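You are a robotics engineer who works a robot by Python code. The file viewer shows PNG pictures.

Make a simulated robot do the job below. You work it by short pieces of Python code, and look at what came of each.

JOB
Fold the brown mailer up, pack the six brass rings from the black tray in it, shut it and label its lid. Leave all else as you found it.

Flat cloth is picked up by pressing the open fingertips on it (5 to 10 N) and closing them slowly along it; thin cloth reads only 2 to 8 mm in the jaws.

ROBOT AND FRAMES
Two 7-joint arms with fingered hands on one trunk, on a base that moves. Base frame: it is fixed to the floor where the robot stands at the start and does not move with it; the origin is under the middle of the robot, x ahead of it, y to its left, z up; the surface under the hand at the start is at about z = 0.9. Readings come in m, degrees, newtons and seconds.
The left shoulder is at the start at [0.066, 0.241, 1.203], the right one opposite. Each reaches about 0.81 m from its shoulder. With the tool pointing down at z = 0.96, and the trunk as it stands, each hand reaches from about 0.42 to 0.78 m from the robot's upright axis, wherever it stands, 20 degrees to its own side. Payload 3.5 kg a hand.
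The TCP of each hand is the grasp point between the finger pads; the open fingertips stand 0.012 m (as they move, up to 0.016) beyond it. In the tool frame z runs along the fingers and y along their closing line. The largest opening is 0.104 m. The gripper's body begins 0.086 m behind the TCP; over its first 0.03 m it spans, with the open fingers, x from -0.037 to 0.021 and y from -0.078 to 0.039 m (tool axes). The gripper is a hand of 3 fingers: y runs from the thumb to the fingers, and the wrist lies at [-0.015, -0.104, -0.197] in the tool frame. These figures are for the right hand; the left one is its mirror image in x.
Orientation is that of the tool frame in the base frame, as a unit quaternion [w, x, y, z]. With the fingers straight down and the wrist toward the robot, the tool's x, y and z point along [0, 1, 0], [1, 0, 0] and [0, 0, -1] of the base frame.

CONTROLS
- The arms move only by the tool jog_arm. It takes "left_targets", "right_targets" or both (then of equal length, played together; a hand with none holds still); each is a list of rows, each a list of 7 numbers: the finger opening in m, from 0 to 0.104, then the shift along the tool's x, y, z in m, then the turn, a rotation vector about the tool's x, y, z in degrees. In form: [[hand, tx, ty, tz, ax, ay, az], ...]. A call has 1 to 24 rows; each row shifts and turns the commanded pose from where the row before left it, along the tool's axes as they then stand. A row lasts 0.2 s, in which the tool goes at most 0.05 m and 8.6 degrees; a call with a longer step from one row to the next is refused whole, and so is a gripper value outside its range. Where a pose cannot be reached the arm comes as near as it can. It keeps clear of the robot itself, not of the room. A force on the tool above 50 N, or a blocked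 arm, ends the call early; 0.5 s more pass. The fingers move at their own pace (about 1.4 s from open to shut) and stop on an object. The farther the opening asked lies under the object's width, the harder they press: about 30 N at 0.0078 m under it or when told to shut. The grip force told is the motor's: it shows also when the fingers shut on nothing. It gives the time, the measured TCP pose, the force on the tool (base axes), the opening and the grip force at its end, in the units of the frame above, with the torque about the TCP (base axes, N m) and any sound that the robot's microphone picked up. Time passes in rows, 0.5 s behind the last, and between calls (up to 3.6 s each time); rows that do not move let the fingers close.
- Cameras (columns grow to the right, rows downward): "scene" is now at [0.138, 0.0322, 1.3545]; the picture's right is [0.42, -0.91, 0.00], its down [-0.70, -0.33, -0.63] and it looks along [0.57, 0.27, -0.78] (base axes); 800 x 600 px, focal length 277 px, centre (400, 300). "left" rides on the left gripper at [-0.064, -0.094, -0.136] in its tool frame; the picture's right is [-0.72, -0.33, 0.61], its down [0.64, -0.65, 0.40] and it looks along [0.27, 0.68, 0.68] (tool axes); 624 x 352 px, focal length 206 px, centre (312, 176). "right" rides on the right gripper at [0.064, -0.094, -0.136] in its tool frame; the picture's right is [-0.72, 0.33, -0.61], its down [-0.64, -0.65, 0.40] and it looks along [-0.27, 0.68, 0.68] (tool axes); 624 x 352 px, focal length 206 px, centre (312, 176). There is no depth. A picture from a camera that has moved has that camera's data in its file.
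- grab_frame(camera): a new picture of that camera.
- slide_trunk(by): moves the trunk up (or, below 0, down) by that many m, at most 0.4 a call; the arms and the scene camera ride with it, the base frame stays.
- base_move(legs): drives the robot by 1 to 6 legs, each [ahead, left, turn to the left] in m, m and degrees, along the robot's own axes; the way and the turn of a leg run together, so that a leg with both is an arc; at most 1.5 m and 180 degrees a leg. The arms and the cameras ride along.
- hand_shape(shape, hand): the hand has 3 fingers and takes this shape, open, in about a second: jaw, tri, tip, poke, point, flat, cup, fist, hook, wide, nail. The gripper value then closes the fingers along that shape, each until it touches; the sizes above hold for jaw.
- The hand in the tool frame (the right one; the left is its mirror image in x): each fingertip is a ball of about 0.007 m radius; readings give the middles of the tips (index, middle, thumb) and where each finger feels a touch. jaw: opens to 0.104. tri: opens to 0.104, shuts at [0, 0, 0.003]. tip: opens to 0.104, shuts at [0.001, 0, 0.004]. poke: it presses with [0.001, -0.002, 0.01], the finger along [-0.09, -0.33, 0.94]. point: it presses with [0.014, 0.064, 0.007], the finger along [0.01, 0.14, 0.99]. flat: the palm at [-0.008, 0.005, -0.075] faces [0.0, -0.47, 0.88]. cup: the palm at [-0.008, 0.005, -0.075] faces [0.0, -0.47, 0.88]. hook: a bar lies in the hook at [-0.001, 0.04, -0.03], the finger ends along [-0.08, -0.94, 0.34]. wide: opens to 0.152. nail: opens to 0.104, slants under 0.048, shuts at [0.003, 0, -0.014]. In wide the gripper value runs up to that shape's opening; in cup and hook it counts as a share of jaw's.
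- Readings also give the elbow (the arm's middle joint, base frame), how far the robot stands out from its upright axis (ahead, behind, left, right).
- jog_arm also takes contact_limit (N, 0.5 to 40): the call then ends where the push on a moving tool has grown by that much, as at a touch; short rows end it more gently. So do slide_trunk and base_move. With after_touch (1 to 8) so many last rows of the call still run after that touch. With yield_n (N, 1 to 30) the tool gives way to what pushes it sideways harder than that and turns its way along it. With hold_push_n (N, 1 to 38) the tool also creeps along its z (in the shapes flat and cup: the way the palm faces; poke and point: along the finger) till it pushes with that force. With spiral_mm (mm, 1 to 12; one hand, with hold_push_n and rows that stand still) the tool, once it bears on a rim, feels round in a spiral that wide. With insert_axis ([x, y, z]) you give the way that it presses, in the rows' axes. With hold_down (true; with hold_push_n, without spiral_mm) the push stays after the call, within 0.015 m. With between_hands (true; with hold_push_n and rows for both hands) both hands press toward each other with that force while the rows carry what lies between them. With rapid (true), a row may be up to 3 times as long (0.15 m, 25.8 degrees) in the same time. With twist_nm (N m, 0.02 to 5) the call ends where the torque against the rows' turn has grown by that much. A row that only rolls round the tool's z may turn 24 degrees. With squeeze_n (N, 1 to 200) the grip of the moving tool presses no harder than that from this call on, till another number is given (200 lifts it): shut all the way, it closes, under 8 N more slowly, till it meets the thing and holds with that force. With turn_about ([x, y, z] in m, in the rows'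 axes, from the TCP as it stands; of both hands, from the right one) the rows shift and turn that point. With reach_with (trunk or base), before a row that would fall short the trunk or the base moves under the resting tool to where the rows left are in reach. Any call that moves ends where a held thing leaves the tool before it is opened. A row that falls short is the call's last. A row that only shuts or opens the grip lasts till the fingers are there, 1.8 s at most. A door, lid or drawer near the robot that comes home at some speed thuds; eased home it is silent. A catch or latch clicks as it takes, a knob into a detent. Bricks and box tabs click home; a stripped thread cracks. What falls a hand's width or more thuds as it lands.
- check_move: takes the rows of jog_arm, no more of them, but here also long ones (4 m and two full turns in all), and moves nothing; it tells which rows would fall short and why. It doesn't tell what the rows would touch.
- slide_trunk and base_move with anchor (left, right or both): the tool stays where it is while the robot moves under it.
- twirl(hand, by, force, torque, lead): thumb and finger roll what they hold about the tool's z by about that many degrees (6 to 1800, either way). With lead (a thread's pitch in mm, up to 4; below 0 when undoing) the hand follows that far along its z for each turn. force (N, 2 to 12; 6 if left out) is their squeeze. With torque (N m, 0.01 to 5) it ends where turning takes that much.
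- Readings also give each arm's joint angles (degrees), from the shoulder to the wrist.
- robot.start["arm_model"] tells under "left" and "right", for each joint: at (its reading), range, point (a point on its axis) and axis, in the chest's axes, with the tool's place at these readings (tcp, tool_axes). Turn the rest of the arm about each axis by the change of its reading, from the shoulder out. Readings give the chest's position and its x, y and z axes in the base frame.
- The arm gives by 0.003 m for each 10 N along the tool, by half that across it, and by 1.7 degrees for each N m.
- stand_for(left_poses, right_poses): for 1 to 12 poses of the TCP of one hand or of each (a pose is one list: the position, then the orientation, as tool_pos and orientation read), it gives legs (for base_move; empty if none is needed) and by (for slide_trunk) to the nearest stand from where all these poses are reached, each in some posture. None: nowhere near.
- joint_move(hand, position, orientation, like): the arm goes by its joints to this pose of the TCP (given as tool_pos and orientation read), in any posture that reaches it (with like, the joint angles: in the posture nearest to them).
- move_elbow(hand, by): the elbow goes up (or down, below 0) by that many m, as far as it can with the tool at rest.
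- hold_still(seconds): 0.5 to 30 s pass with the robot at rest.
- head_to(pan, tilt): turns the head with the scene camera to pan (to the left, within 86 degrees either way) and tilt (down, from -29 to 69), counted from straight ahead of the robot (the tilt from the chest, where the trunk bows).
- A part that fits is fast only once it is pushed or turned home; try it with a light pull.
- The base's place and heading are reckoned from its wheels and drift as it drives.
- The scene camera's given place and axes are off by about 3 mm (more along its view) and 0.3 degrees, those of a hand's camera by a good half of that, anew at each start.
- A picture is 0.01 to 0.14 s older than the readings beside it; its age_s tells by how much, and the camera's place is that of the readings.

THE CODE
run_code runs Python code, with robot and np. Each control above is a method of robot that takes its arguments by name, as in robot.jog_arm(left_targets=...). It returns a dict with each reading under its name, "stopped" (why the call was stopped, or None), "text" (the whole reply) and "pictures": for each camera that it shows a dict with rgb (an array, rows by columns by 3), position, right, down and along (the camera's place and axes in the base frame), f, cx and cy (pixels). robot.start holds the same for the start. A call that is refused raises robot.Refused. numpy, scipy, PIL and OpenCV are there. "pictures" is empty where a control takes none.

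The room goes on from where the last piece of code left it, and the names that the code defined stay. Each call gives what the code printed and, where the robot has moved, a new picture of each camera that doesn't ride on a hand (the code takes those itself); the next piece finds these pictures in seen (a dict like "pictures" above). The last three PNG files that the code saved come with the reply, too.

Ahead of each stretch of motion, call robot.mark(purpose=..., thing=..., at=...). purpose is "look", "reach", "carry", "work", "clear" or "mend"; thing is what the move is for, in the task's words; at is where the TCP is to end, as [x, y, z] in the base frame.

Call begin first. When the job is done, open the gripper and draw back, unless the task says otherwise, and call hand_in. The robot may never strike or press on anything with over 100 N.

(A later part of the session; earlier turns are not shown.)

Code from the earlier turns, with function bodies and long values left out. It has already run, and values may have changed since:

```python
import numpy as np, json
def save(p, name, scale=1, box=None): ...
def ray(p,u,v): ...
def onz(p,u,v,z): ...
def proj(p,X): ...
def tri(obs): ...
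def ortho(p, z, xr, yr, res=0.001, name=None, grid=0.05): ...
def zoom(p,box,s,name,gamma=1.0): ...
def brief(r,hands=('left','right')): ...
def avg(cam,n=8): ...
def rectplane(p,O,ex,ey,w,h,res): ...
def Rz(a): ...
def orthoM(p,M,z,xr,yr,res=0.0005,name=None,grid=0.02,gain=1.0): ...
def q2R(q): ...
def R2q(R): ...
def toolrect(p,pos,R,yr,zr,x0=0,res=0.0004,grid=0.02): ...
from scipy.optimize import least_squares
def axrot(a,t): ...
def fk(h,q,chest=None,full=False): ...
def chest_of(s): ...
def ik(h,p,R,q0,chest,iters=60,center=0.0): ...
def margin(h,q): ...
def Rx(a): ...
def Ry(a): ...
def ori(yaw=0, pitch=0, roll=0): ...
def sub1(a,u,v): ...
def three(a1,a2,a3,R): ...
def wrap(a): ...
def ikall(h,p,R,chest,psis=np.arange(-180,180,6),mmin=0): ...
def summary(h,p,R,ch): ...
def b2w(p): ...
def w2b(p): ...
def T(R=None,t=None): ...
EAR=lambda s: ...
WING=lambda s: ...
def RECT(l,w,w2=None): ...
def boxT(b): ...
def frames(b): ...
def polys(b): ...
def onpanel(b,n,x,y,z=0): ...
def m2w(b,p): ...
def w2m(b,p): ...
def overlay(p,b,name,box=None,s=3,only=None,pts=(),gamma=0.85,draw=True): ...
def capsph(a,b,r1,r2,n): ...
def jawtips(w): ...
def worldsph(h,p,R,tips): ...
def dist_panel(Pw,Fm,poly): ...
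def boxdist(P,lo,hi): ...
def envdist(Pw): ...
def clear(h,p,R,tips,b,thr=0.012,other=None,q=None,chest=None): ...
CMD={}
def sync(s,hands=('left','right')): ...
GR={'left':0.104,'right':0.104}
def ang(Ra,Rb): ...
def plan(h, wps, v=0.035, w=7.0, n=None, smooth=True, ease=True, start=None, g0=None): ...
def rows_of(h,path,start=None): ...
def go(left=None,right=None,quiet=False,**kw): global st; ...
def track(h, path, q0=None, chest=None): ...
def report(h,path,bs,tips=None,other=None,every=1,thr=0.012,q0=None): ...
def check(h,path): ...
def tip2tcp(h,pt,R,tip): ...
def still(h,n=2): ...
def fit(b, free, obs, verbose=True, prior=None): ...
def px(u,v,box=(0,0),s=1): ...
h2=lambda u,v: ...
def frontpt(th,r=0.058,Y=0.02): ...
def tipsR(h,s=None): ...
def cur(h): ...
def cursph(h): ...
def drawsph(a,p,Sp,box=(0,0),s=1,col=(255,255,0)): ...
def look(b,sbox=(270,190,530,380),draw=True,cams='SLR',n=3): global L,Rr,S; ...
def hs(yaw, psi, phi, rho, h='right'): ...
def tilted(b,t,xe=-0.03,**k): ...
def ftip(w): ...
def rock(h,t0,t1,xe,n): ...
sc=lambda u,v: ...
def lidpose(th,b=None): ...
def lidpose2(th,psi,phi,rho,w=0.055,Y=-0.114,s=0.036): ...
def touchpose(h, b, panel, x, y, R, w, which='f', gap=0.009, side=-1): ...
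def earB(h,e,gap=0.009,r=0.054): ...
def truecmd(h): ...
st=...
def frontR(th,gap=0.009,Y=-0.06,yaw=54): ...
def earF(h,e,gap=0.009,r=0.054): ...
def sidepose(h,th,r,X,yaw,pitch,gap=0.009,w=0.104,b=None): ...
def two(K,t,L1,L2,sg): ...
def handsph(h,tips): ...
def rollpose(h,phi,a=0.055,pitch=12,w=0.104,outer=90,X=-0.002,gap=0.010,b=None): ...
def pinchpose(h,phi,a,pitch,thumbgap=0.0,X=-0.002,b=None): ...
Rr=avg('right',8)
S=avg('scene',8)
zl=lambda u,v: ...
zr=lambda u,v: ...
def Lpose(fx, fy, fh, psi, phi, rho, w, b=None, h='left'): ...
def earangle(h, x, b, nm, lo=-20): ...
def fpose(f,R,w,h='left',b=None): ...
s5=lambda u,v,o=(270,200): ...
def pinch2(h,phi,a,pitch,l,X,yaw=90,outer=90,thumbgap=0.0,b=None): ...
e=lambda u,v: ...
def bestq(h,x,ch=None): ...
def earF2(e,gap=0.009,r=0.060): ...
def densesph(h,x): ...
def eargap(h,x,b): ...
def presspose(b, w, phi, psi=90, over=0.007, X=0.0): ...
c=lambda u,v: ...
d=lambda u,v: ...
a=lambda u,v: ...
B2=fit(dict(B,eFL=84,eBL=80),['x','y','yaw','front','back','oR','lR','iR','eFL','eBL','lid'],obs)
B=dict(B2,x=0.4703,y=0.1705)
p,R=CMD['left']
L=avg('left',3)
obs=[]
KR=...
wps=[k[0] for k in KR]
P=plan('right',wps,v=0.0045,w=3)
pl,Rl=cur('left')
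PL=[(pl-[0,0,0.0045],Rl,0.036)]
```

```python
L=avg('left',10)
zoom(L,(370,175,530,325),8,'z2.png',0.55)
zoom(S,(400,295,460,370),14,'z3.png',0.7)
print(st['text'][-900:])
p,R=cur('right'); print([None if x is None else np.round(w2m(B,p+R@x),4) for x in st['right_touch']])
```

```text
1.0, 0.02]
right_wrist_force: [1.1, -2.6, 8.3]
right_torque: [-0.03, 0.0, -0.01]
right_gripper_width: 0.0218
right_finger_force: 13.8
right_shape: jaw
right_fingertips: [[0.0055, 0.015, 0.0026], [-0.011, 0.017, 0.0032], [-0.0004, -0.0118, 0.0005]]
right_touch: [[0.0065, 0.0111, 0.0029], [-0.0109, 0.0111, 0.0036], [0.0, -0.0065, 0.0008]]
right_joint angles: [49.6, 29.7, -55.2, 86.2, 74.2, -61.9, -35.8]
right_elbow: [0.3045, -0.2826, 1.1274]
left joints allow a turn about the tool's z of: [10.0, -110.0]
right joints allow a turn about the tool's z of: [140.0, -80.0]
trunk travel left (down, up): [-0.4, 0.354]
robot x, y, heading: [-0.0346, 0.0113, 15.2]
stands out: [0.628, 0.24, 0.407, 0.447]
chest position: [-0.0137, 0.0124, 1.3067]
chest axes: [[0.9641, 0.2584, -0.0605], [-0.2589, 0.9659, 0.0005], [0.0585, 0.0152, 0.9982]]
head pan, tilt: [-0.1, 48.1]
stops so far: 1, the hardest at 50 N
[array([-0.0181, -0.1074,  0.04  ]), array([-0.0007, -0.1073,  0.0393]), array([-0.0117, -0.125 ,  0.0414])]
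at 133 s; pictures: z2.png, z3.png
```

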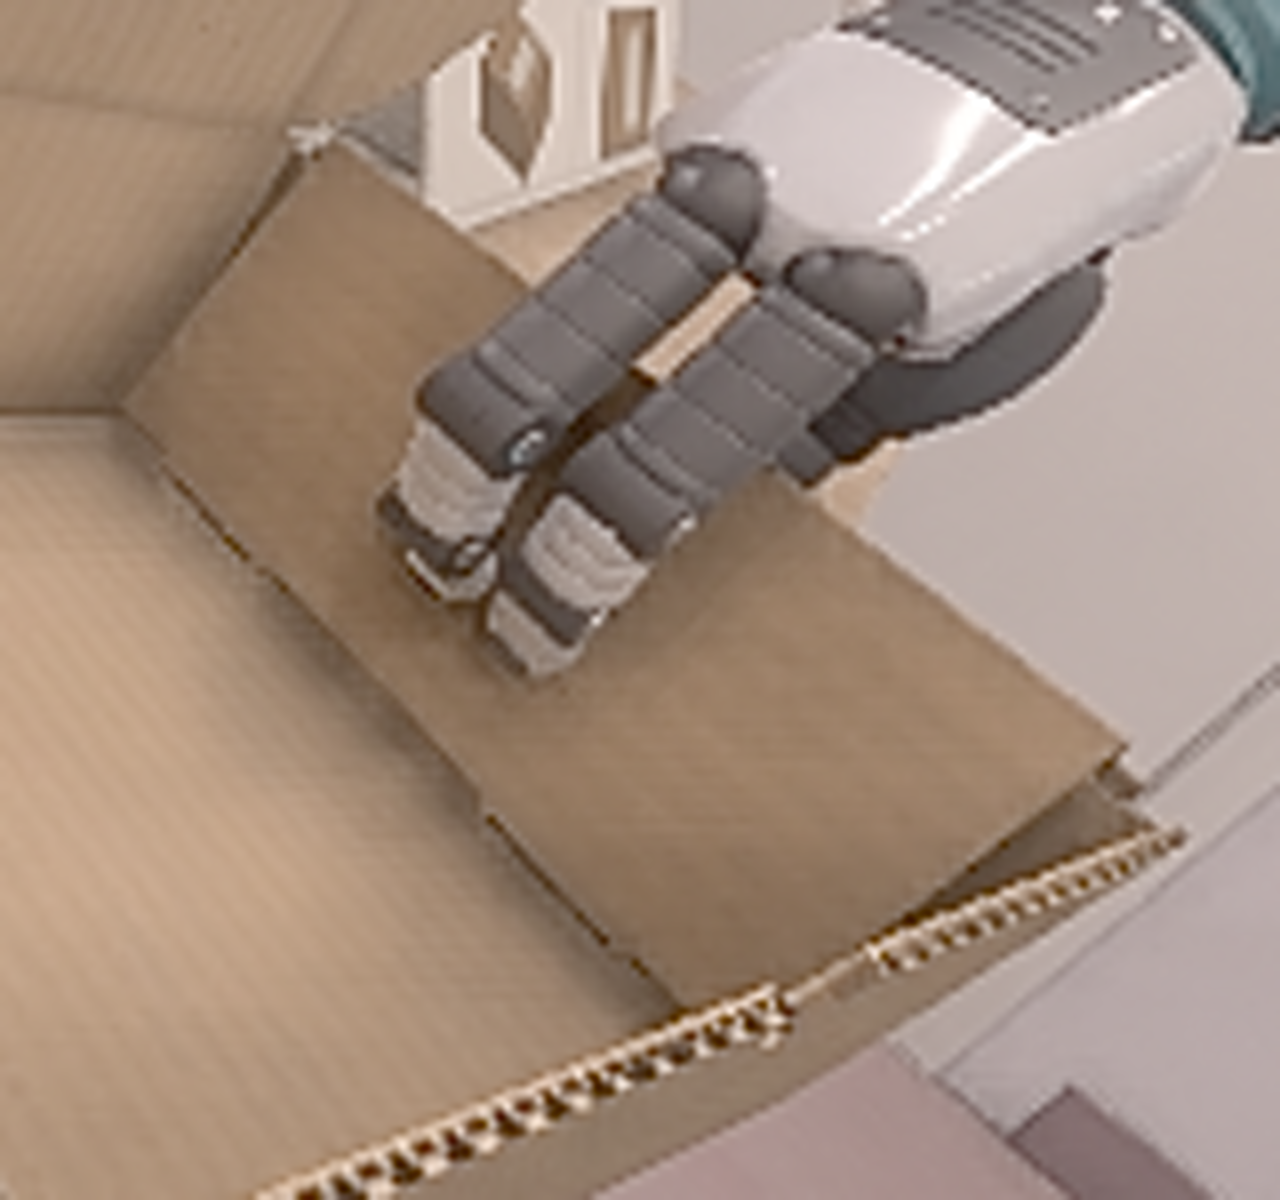

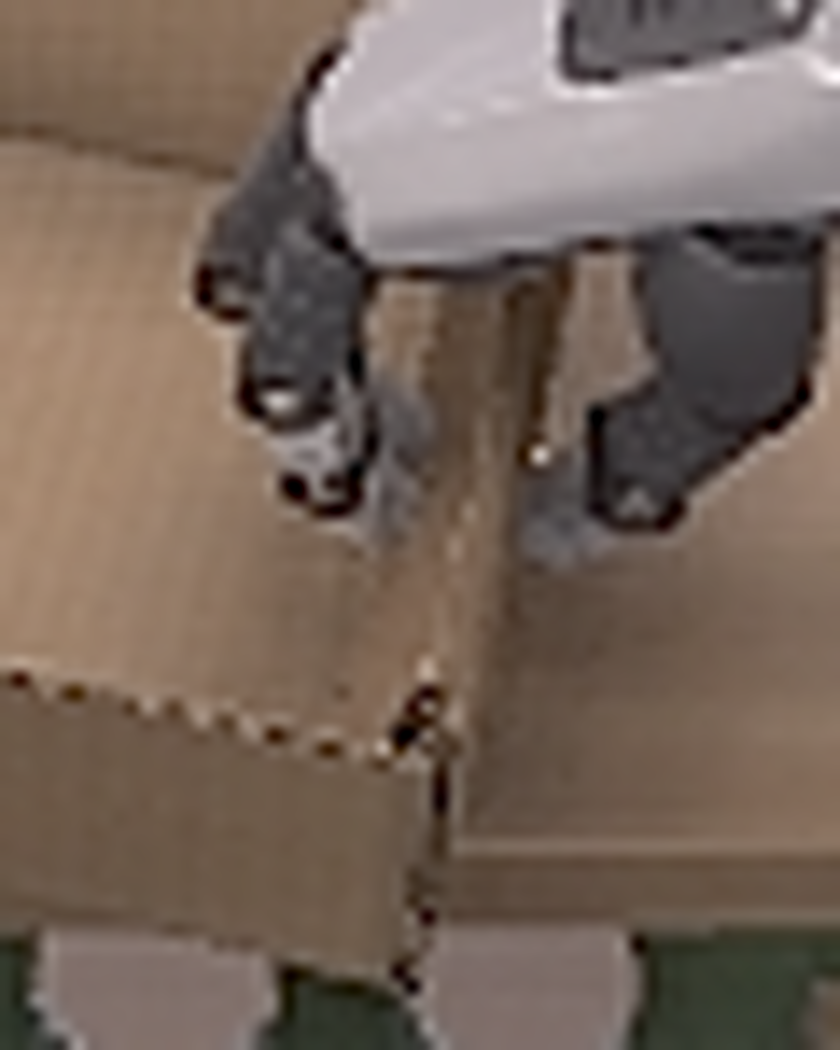

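```python
c=lambda u,v:px(u,v,(130,40),4); d=lambda u,v:px(u,v,(370,175),8)
obs=[(Rr,'oR',(0,-0.08),c(345,603)),(Rr,'oR',(0,0.08),c(848,966)),(Rr,'oR',(0.078,-0.08),c(505,402)),(Rr,'iR',(0,-0.076),c(560,387)),(Rr,'iR',(0,0.076),c(1127,895)),(Rr,'front',(0.076,0.1185),c(483,362)),(Rr,'front',(0.076,-0.1185),c(812,52)),(Rr,'base',(-0.078,0.1185),c(710,207)),
(L,'iR',(0.075,0.073),d(122,405)),(L,'iR',(0,-0.076),d(1122,750)),(L,'iR',(0,0.076),d(332,143)),(L,'front',(0.076,0.1185),d(1180,838)),(L,'front',(0.076,-0.1185),h2(757,675)),(L,'back',(0.077,-0.11),d(290,135)),(L,'iR',((0.075,-0.07),(0.075,0.07)),d(400,715)),(L,'base',((0.078,-0.1),(0.078,0.1)),d(20,412))]
B2=fit(dict(B,oR=89,lR=70,iR=100),['x','y','yaw','front','back','oR','lR','iR'],obs)
print([np.round(w2m(B2,onpanel(B2,'iR',x,0)),4) for x in (0,0.075,0.078)])
overlay(L,B2,'o1.png',(370,175,530,325),8,gamma=0.55,only=['iR','lR','oR','base'])
zoom(Rr,(230,105,310,175),14,'z1.png',0.7)
```

```text
{'x': 0.4711, 'y': 0.1698, 'yaw': -0.9, 'front': 83.3, 'back': 87.7, 'oR': 88.8, 'lR': 64.3, 'iR': 103.8} res [[1.3, -2.3], [0.5, -0.2], [1.3, 0.1], [-0.5, 0.4], [-1.0, -0.4], [-0.1, 1.0], [1.1, 0.3], [-0.6, 2.0], [-0.5, 0.1], [1.3, -0.2], [0.3, -0.3], [1.6, 0.3], [0.4, -0.2], [-0.4, 0.6], [-0.9, 0.0], [0.5, 0.0]]
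[array([-0.    , -0.1168,  0.0826]), array([-0.    , -0.0999,  0.0096]), array([-0.    , -0.0992,  0.0067])]
at 133 s; pictures: o1.png, z1.png
```

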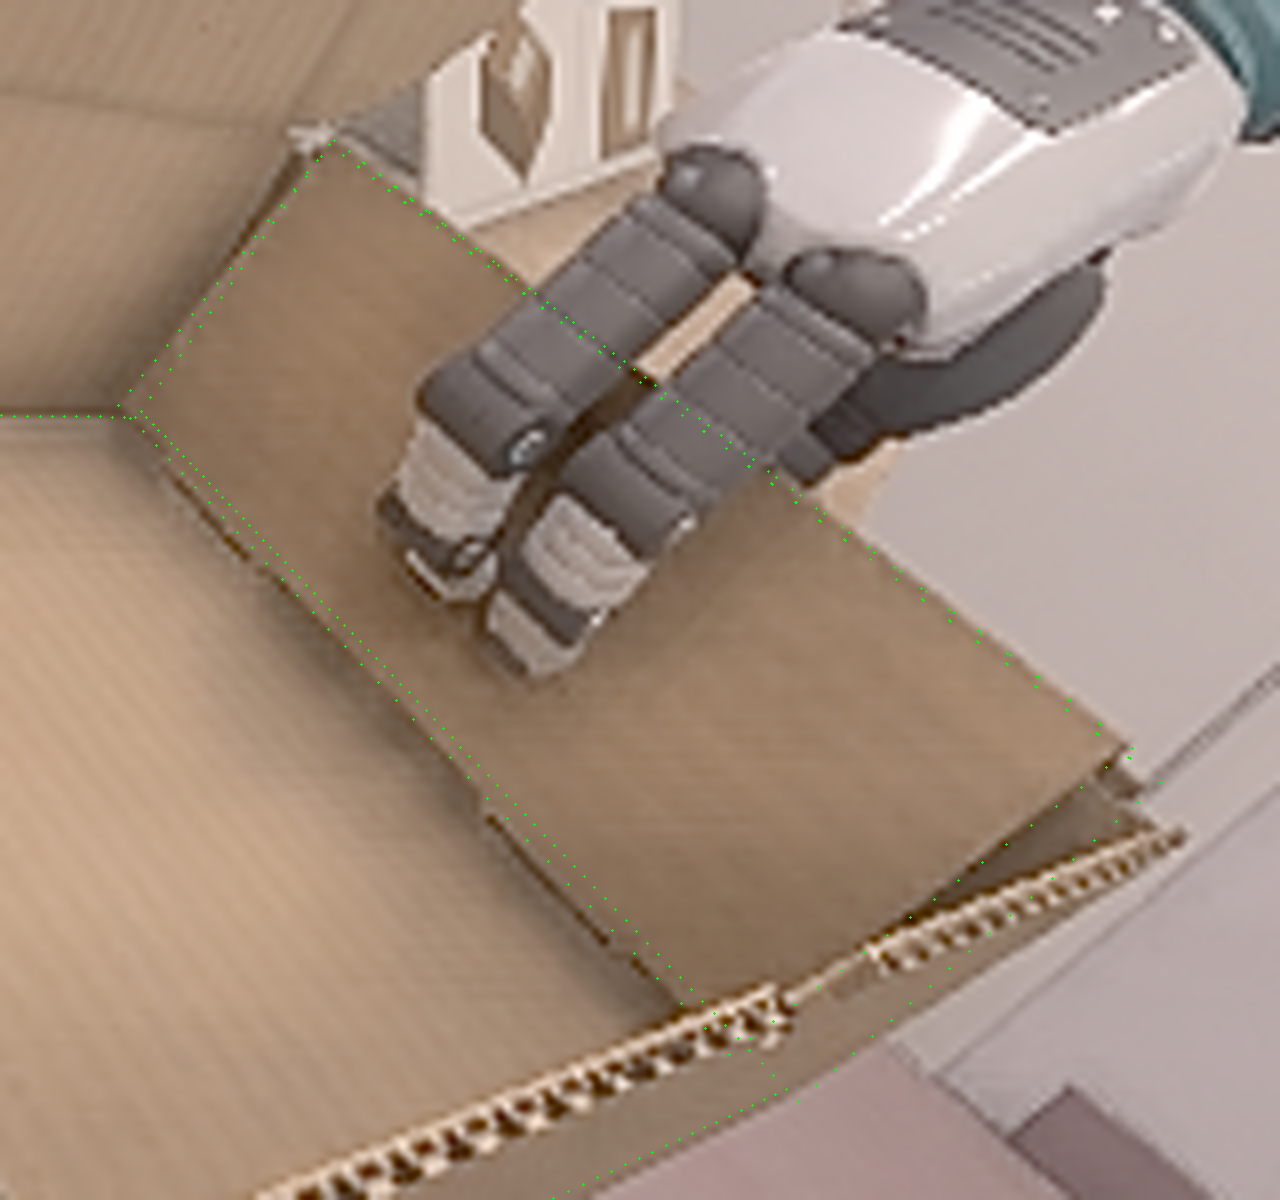

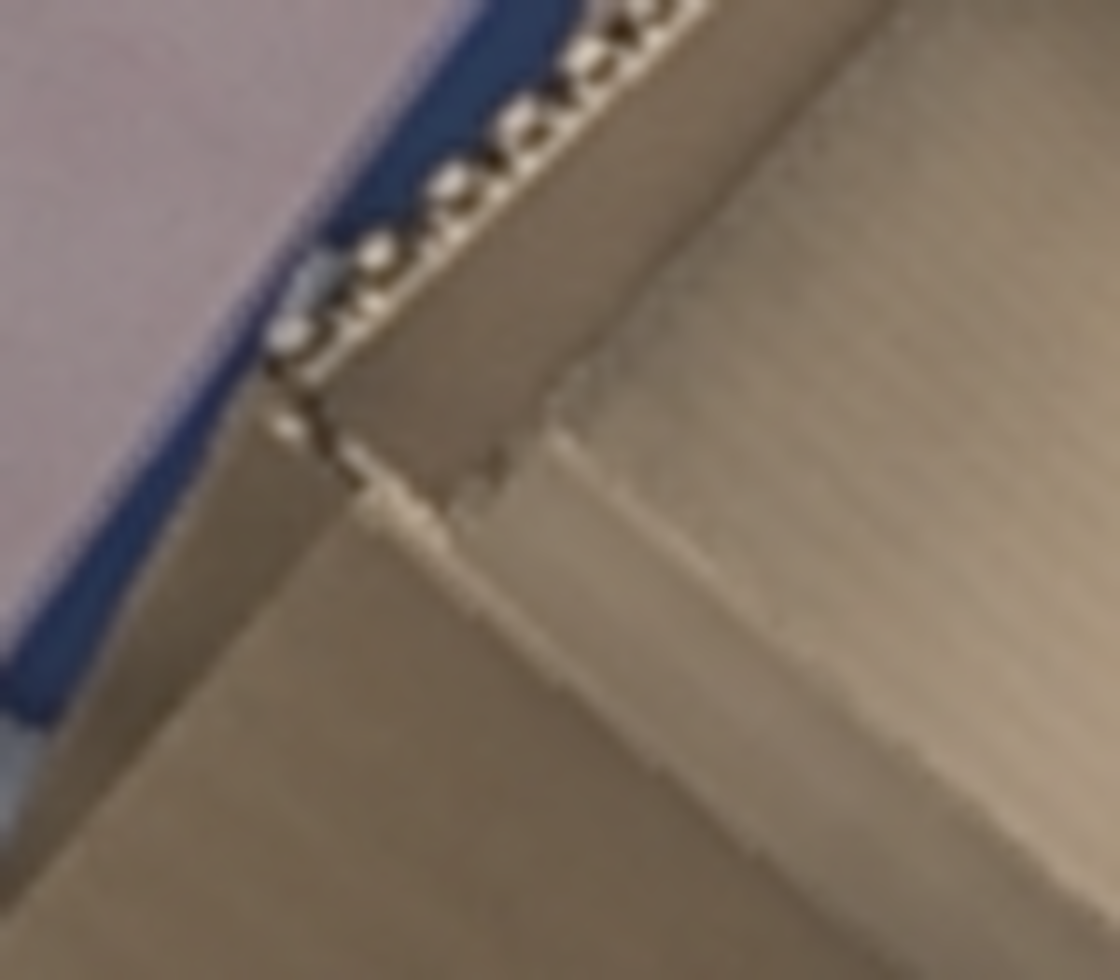

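```python
B=dict(B2)
pl,Rl=CMD['left']; pr,Rr_=cur('right')
PL=[(pl+Rz(B['yaw'])@[0.0045*f,0,0],Rl,g) for f,g in ((0.3,0.036),(0.7,0.026),(1,0.018),(1,0.018))]
PR=[(pr+[0,0,0.000],Rr_,0.024)]*4
robot.mark(purpose='mend',thing='left ears, drawing the walls upright',at=list(map(float,PL[-1][0])))
r=go(left=PL,right=PR,squeeze_n=2)
print(r['left_fingertips'])
L=avg('left',4); Rr=avg('right',4)
overlay(L,dict(B,front=88,back=88),'o1.png',s=2); overlay(Rr,dict(B,front=88,back=88),'o2.png',(130,40,430,330),4)
```

```text
t 133.9 stopped None
  left [0.4742, 0.2848, 0.9819] [0.443, 0.622, 0.546, -0.345] F [-2.7, 0.0, 7.2] w 0.0272 gf 1.7 q [39.5, 20.4, -19.3, 49.0, 109.5, -63.3, -25.6] elb [0.1044, 0.3943, 1.0921]
  right [0.4569, 0.0528, 0.9423] [-0.001, 0.006, 1.0, 0.019] F [1.2, 0.5, 0.2] w 0.0245 gf 0.1 q [49.7, 29.8, -55.2, 86.5, 74.2, -62.1, -35.5] elb [0.3032, -0.2874, 1.1268]
   left_touch : [None, [0.0151, 0.0332, -0.0039], [0.0058, -0.0296, -0.0044]]
   right_touch : [[0.0065, 0.0129, 0.0042], [-0.0111, 0.0116, 0.0042], [-0.0009, -0.0061, 0.0009]]
   left joints allow a turn about the tool's z of : [10.0, -110.0]
   right joints allow a turn about the tool's z of : [130.0, -80.0]
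   stops so far : 1, the hardest at 50 N
   err mm left [-0.8  0.7  1.9] 0.3
   err mm right [-0.2  0.7 -0.2] 0.2
[[-0.0061, 0.0206, 0.0037], [0.0098, 0.0194, 0.0024], [-0.0006, -0.021, 0.0028]]
at 134 s; pictures: scene, o1.png, o2.png
```

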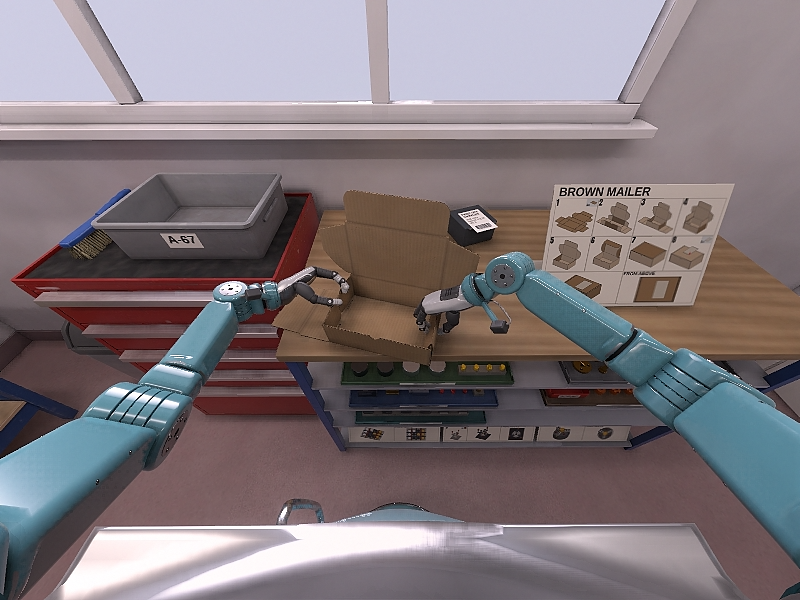

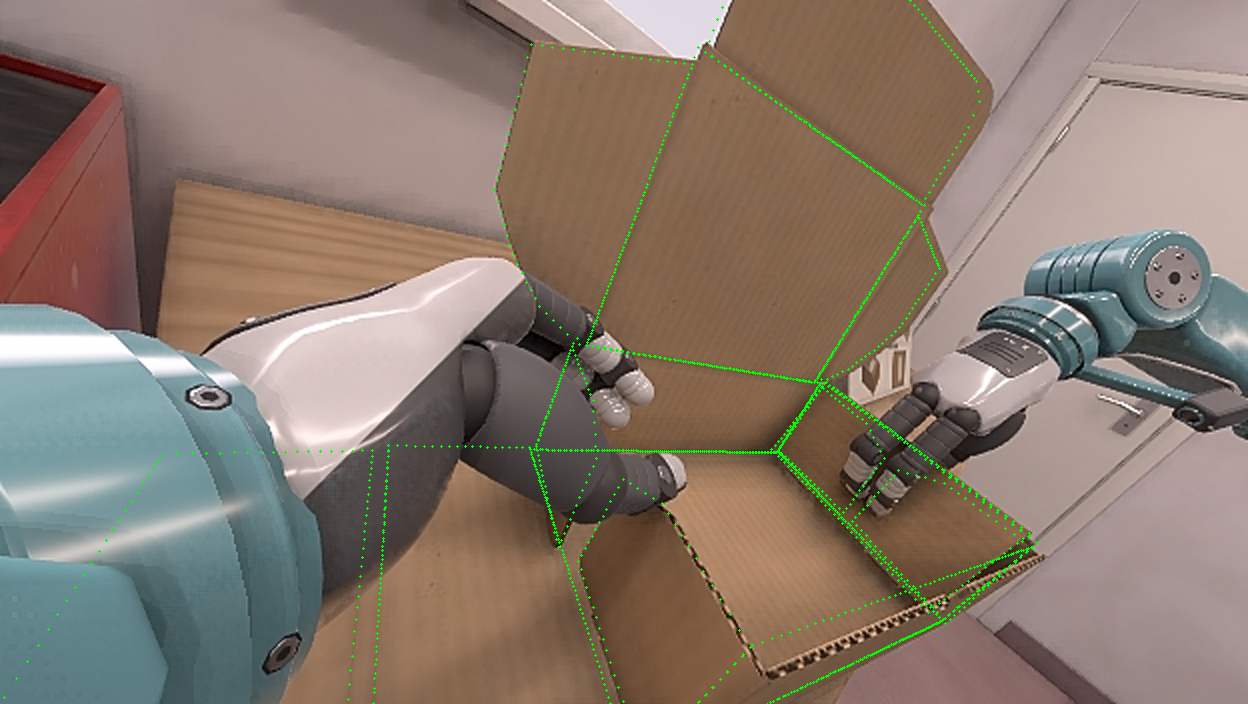

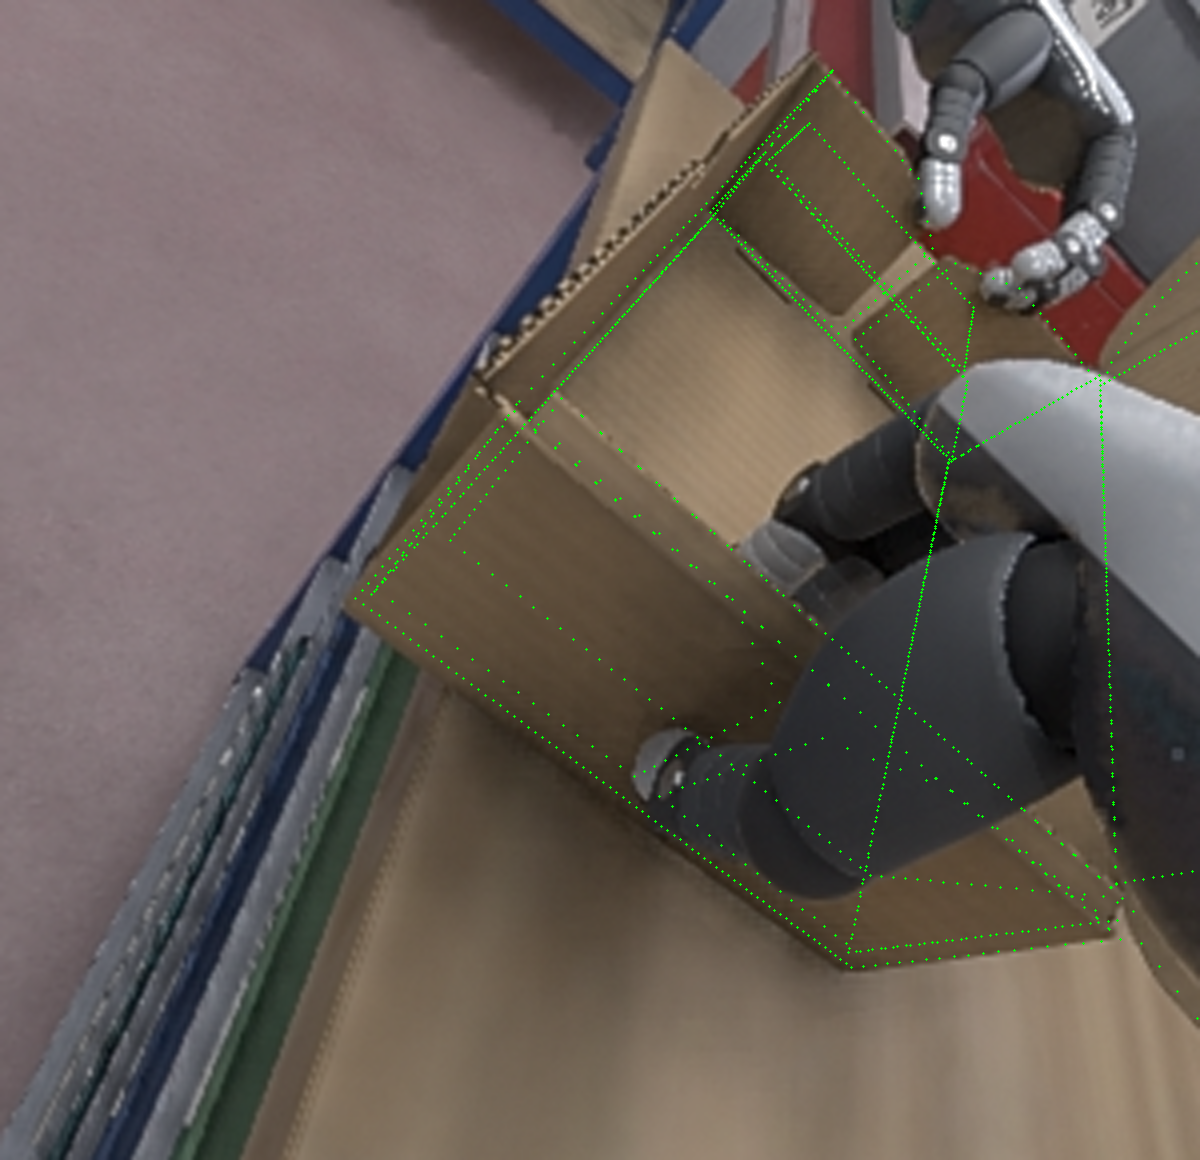

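```python
p,R=cur('left'); print(st['left_torque'],st['left_wrist_force'],np.round(w2m(B,p),4))
print([None if x is None else np.round(w2m(B,p+R@x),4) for x in st['left_touch']], np.round([w2m(B,p+R@x) for x in st['left_fingertips']],4))
for f in (83,84,86,88,90): print(f,[np.round(w2m(B,onpanel(dict(B,front=f),'eFL',x,y)),4) for x,y in ((0,0.075),(0.05,0.072))])
zoom(Rr,(290,40,430,160),9,'z1.png',0.7)
```

```text
[0.05, -0.19, 0.04] [-2.7, 0.0, 7.2] [0.0014 0.115  0.0819]
[None, array([0.0363, 0.1244, 0.0753]), array([-0.0271,  0.1212,  0.0731])] [[ 0.021   0.1094  0.0897]
 [ 0.0222  0.1166  0.0755]
 [-0.0192  0.1121  0.0778]]
83 [array([-0.0871,  0.1185,  0.0759]), array([-0.0371,  0.1183,  0.0791])]
84 [array([-0.0858,  0.1185,  0.0761]), array([-0.0358,  0.1183,  0.0783])]
86 [array([-0.0832,  0.1185,  0.0763]), array([-0.0331,  0.1183,  0.0768])]
88 [array([-0.0806,  0.1185,  0.0765]), array([-0.0305,  0.1183,  0.0752])]
90 [array([-0.078 ,  0.1185,  0.0765]), array([-0.028 ,  0.1183,  0.0735])]
at 134 s; pictures: z1.png
```

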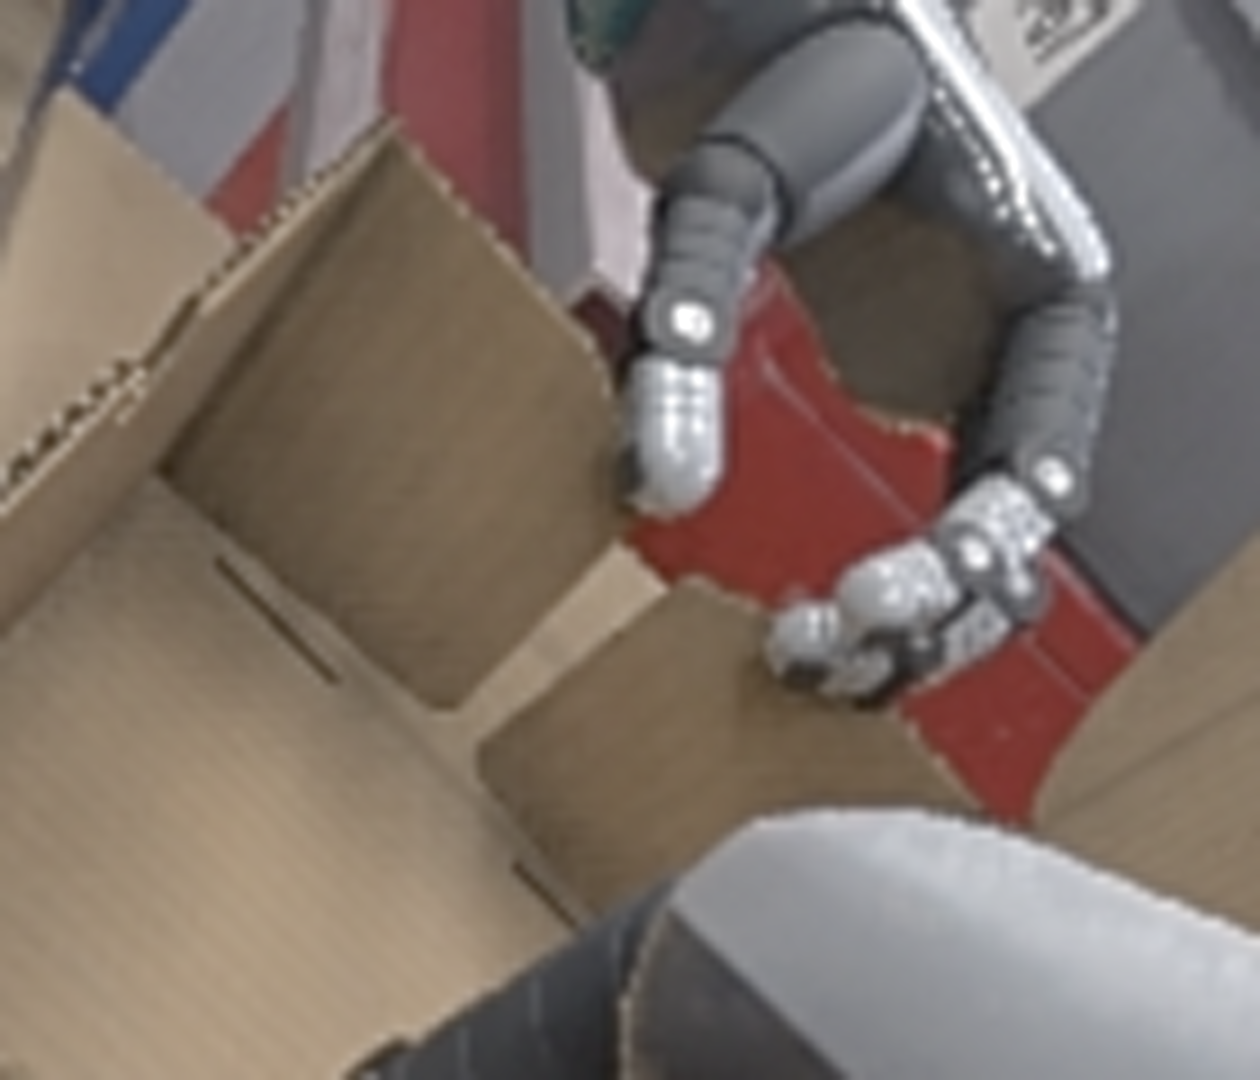

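```python
def twopt(w,mid,th_h,psi=87,phi=22):
    t=jawtips(w)*[-1,1,1]
    f=lambda ro:(hs(B['yaw'],psi,phi,ro[0],'left')@(t[2]-t[1]))[2]-(th_h-mid[2])
    ro=least_squares(f,[-8.]).x[0]; R=hs(B['yaw'],psi,phi,ro,'left'); p=m2w(B,mid)-R@t[1]
    print(round(ro,1),np.round(w2m(B,p),4),np.round(w2m(B,p+R@t[2]),4)); return (p,R,w)
GR['left']=0.027
w0=twopt(0.030,[0.023,0.116,0.0748],0.085)
w1=twopt(0.066,[0.031,0.116,0.0748],0.088)
w2=twopt(0.066,[0.031,0.116,0.0748],0.0805)
w3=twopt(0.051,[0.028,0.116,0.0742],0.0770)
print(ang(CMD['left'][1],w0[1]))
PL=[w0]+plan('left',[w1],n=3,ease=False,start=w0[:2],g0=w0[2])+plan('left',[w2],n=2,ease=False,start=w1[:2],g0=w1[2])+plan('left',[w3],n=3,ease=False,start=w2[:2],g0=w2[2])
report('left',PL[::2],dict(B,front=84,back=89),other=cursph('right'))
```

```text
-0.5 [0.001  0.1145 0.0863] [-0.0219  0.1106  0.085 ]
2.0 [-0.0085  0.113   0.0878] [-0.0492  0.1075  0.088 ]
-3.7 [-0.0096  0.1144  0.0841] [-0.0504  0.1105  0.0805]
-7.2 [-0.0056  0.1154  0.082 ] [-0.0388  0.1124  0.077 ]
9.632400139463249
0 ([39, 23, -23, 56, 105, -59, -9], 46) ['thumb-eFL:1', 'fing-eBL:-6']
1 ([37, 24, -22, 60, 102, -59, -5], 47) ['thumb-eFL:3', 'fing-eBL:-7']
2 ([37, 24, -22, 60, 104, -59, -8], 47) ['thumb-eFL:1', 'fing-eBL:-7']
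3 ([37, 22, -20, 56, 105, -62, -15], 45) ['thumb-eFL:-5', 'fing-eBL:-7']
4 ([39, 22, -20, 52, 108, -63, -20], 44) ['flange-chest:25', 'thumb-eFL:-8', 'fing-eBL:-7']
at 134 s; pictures: none, as the robot has not moved
```

```python
w0=twopt(0.034,[0.024,0.116,0.0748],0.0845)
w1=twopt(0.066,[0.031,0.116,0.0748],0.087)
PL=plan('left',[w0],n=2,ease=False)+plan('left',[w1],n=3,ease=False,start=w0[:2],g0=w0[2])+plan('left',[w2],n=2,ease=False,start=w1[:2],g0=w1[2])+plan('left',[w3],n=3,ease=False,start=w2[:2],g0=w2[2])+[w3]
robot.mark(purpose='mend',thing='left front ear, drawing the front wall upright',at=list(map(float,w3[0])))
r=go(left=PL,squeeze_n=2.5)
p,R=cur('left'); print(st['left_torque'],[None if x is None else np.round(w2m(B,p+R@x),4) for x in st.get('left_touch',[])], np.round([w2m(B,p+R@x) for x in st['left_fingertips']],4))
L=avg('left',4); Rr=avg('right',4)
overlay(L,dict(B,front=88,back=88),'o1.png',s=2); overlay(Rr,dict(B,front=88,back=88),'o2.png',(130,40,430,330),4)
```

```text
-1.1 [-0.0002  0.1145  0.0861] [-0.025   0.1106  0.0845]
1.2 [-0.0087  0.1132  0.0873] [-0.0494  0.1079  0.087 ]
t 136.7 stopped None
  left [0.4669, 0.2842, 0.9828] [0.425, 0.61, 0.561, -0.365] F [-1.1, -0.1, 4.2] w 0.0576 gf 2.9 q [38.2, 22.2, -20.5, 53.6, 107.6, -62.4, -18.9] elb [0.0973, 0.3974, 1.0883]
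   left_touch : [None, [0.0167, 0.053, -0.0064], [0.0059, -0.0386, -0.0088]]
   right_touch : [[0.0057, 0.0106, 0.0044], [-0.0096, 0.0111, 0.004], [-0.0011, -0.0064, 0.002]]
   left joints allow a turn about the tool's z of : [20.0, -110.0]
   stops so far : 1, the hardest at 50 N
   err mm left [-0.3 -1.1  0.8] 0.5
[0.05, -0.01, 0.04] [None, array([0.0482, 0.1268, 0.0756]), array([-0.0441,  0.1245,  0.0764])] [[ 0.0268  0.1089  0.0903]
 [ 0.0358  0.1146  0.0767]
 [-0.0402  0.1107  0.0799]]
at 137 s; pictures: scene, o1.png, o2.png
```

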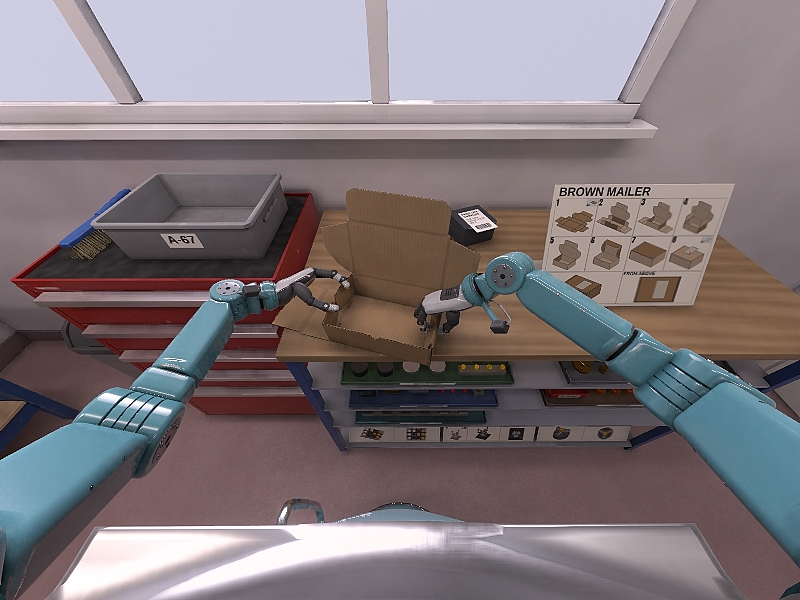

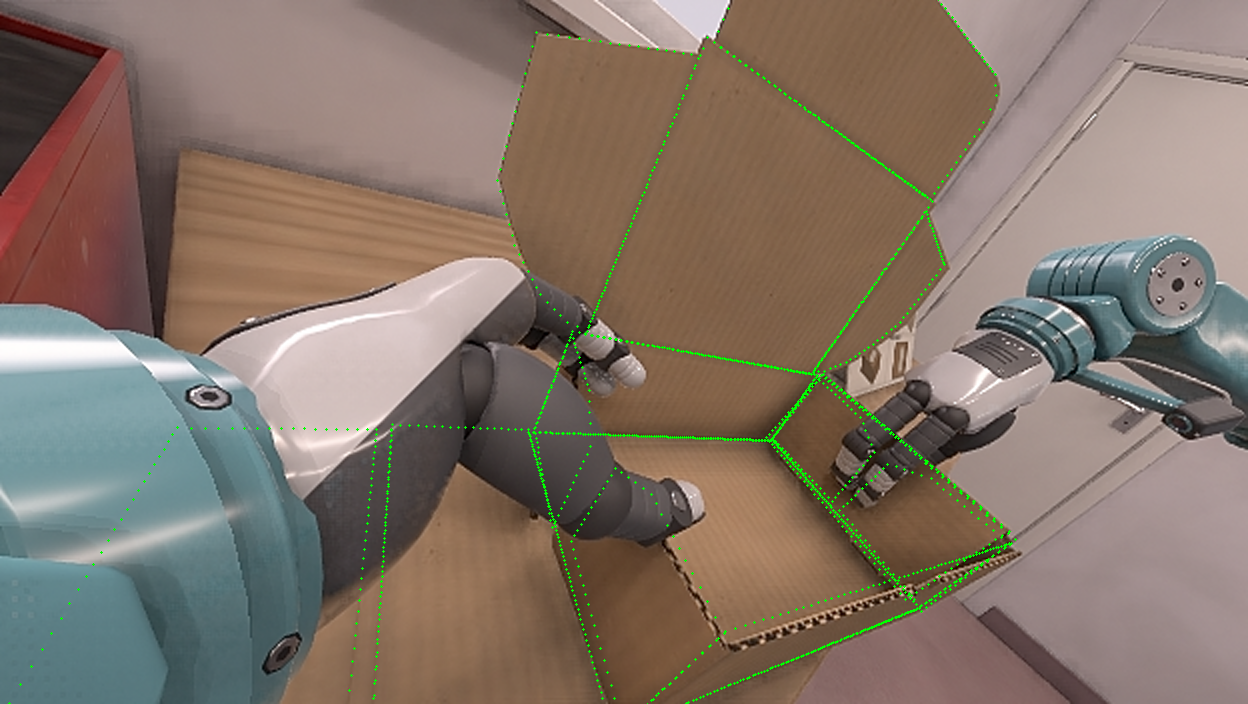

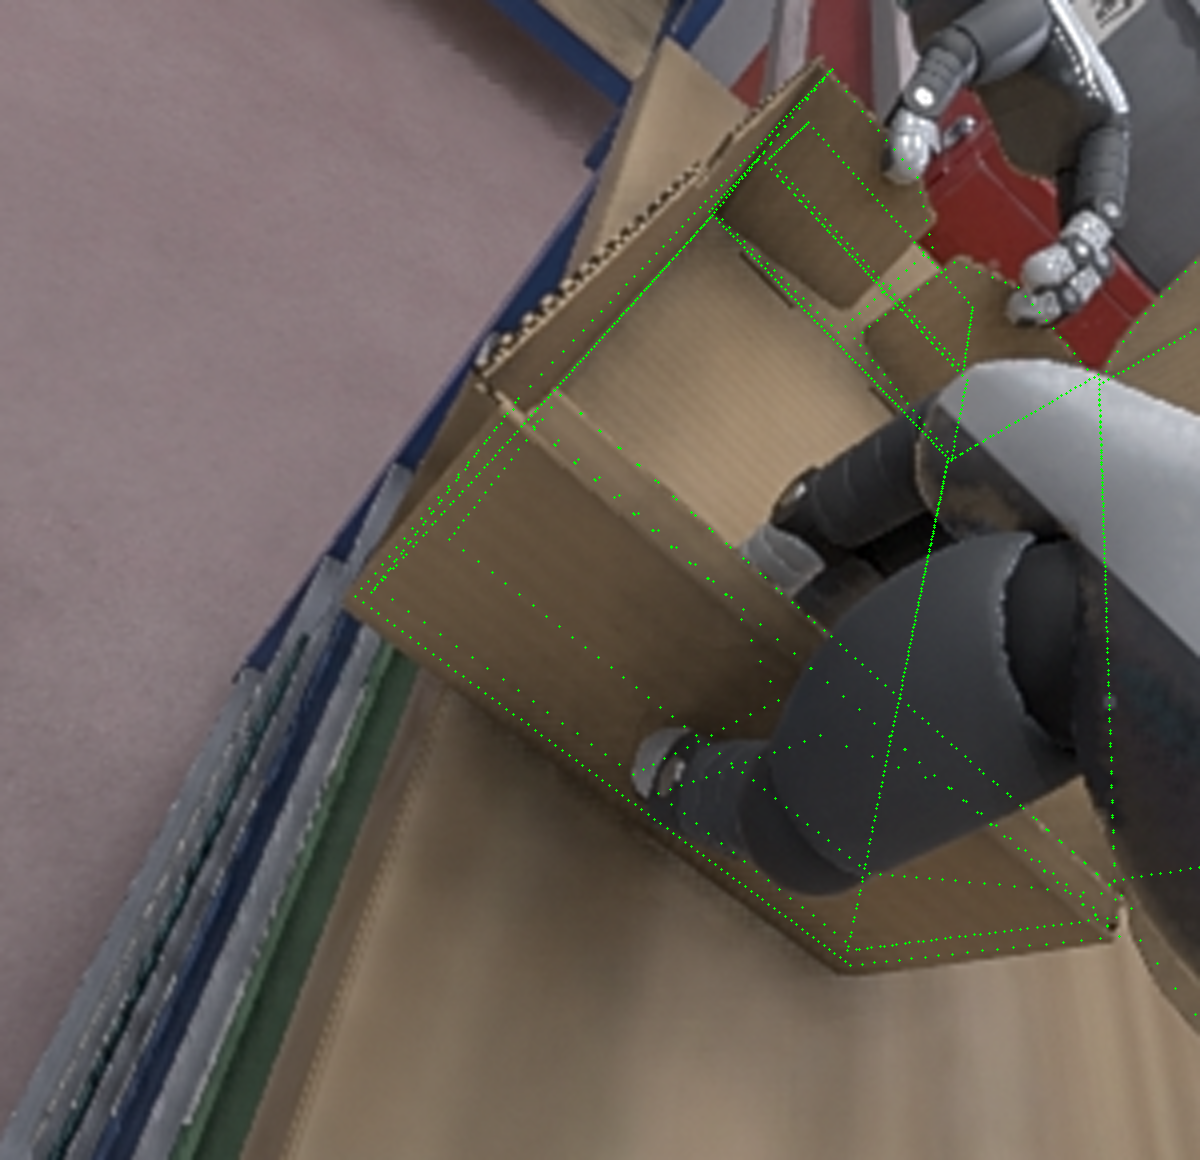

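```python
pl,Rl=CMD['left']; pr,Rr_=CMD['right']
w4=twopt(0.046,[0.0255,0.113,0.0725],0.0750)
PL=[(pl,Rl,0.051)]*2+plan('left',[w4],n=3,ease=False)
PR=plan('right',[(pr+Rz(B['yaw'])@[0,0.0045,0.002],Rr_,0.034)],n=2,ease=False)
r=go(left=PL,right=PR,squeeze_n=3)
p,R=cur('left'); print(st['left_torque'],[None if x is None else np.round(w2m(B,p+R@x),4) for x in st.get('left_touch',[])], np.round([w2m(B,p+R@x) for x in st['left_fingertips']],4))
L=avg('left',4); Rr=avg('right',4)
overlay(L,dict(B,front=88,back=88),'o1.png',s=2); overlay(Rr,dict(B,front=88,back=88),'o2.png',(130,40,430,330),4)
```

```text
-8.1 [-0.0058  0.1126  0.0802] [-0.0364  0.1098  0.075 ]
t 138.2 stopped None
  left [0.4679, 0.2829, 0.9814] [0.427, 0.613, 0.559, -0.36] F [1.3, 0.8, 3.8] w 0.0446 gf 1.0 q [37.9, 21.8, -20.1, 53.5, 107.7, -62.2, -20.1] elb [0.0967, 0.3964, 1.0868]
  right [0.4565, 0.0574, 0.9447] [-0.001, 0.006, 1.0, 0.019] F [1.2, 0.0, 0.9] w 0.0352 gf 0.1 q [50.1, 29.2, -55.3, 86.4, 73.9, -62.3, -35.0] elb [0.3077, -0.2838, 1.1272]
   left_touch : [None, [0.0161, 0.0466, -0.0044], [0.0059, -0.0357, -0.0098]]
   right_touch : [[0.0059, 0.0191, 0.0063], [-0.0098, 0.0185, 0.0058], None]
   left joints allow a turn about the tool's z of : [20.0, -110.0]
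   right joints allow a turn about the tool's z of : [130.0, -80.0]
   stops so far : 1, the hardest at 50 N
   err mm left [0.9 0.5 1.2] 0.6
   err mm right [-0.7  0.8  0.2] 0.2
[0.04, -0.05, -0.05] [None, array([0.0429, 0.1234, 0.0739]), array([-0.0401,  0.1242,  0.0753])] [[ 0.0221  0.1068  0.0886]
 [ 0.0306  0.1133  0.0755]
 [-0.0316  0.11    0.0782]]
at 138 s; pictures: scene, o1.png, o2.png
```

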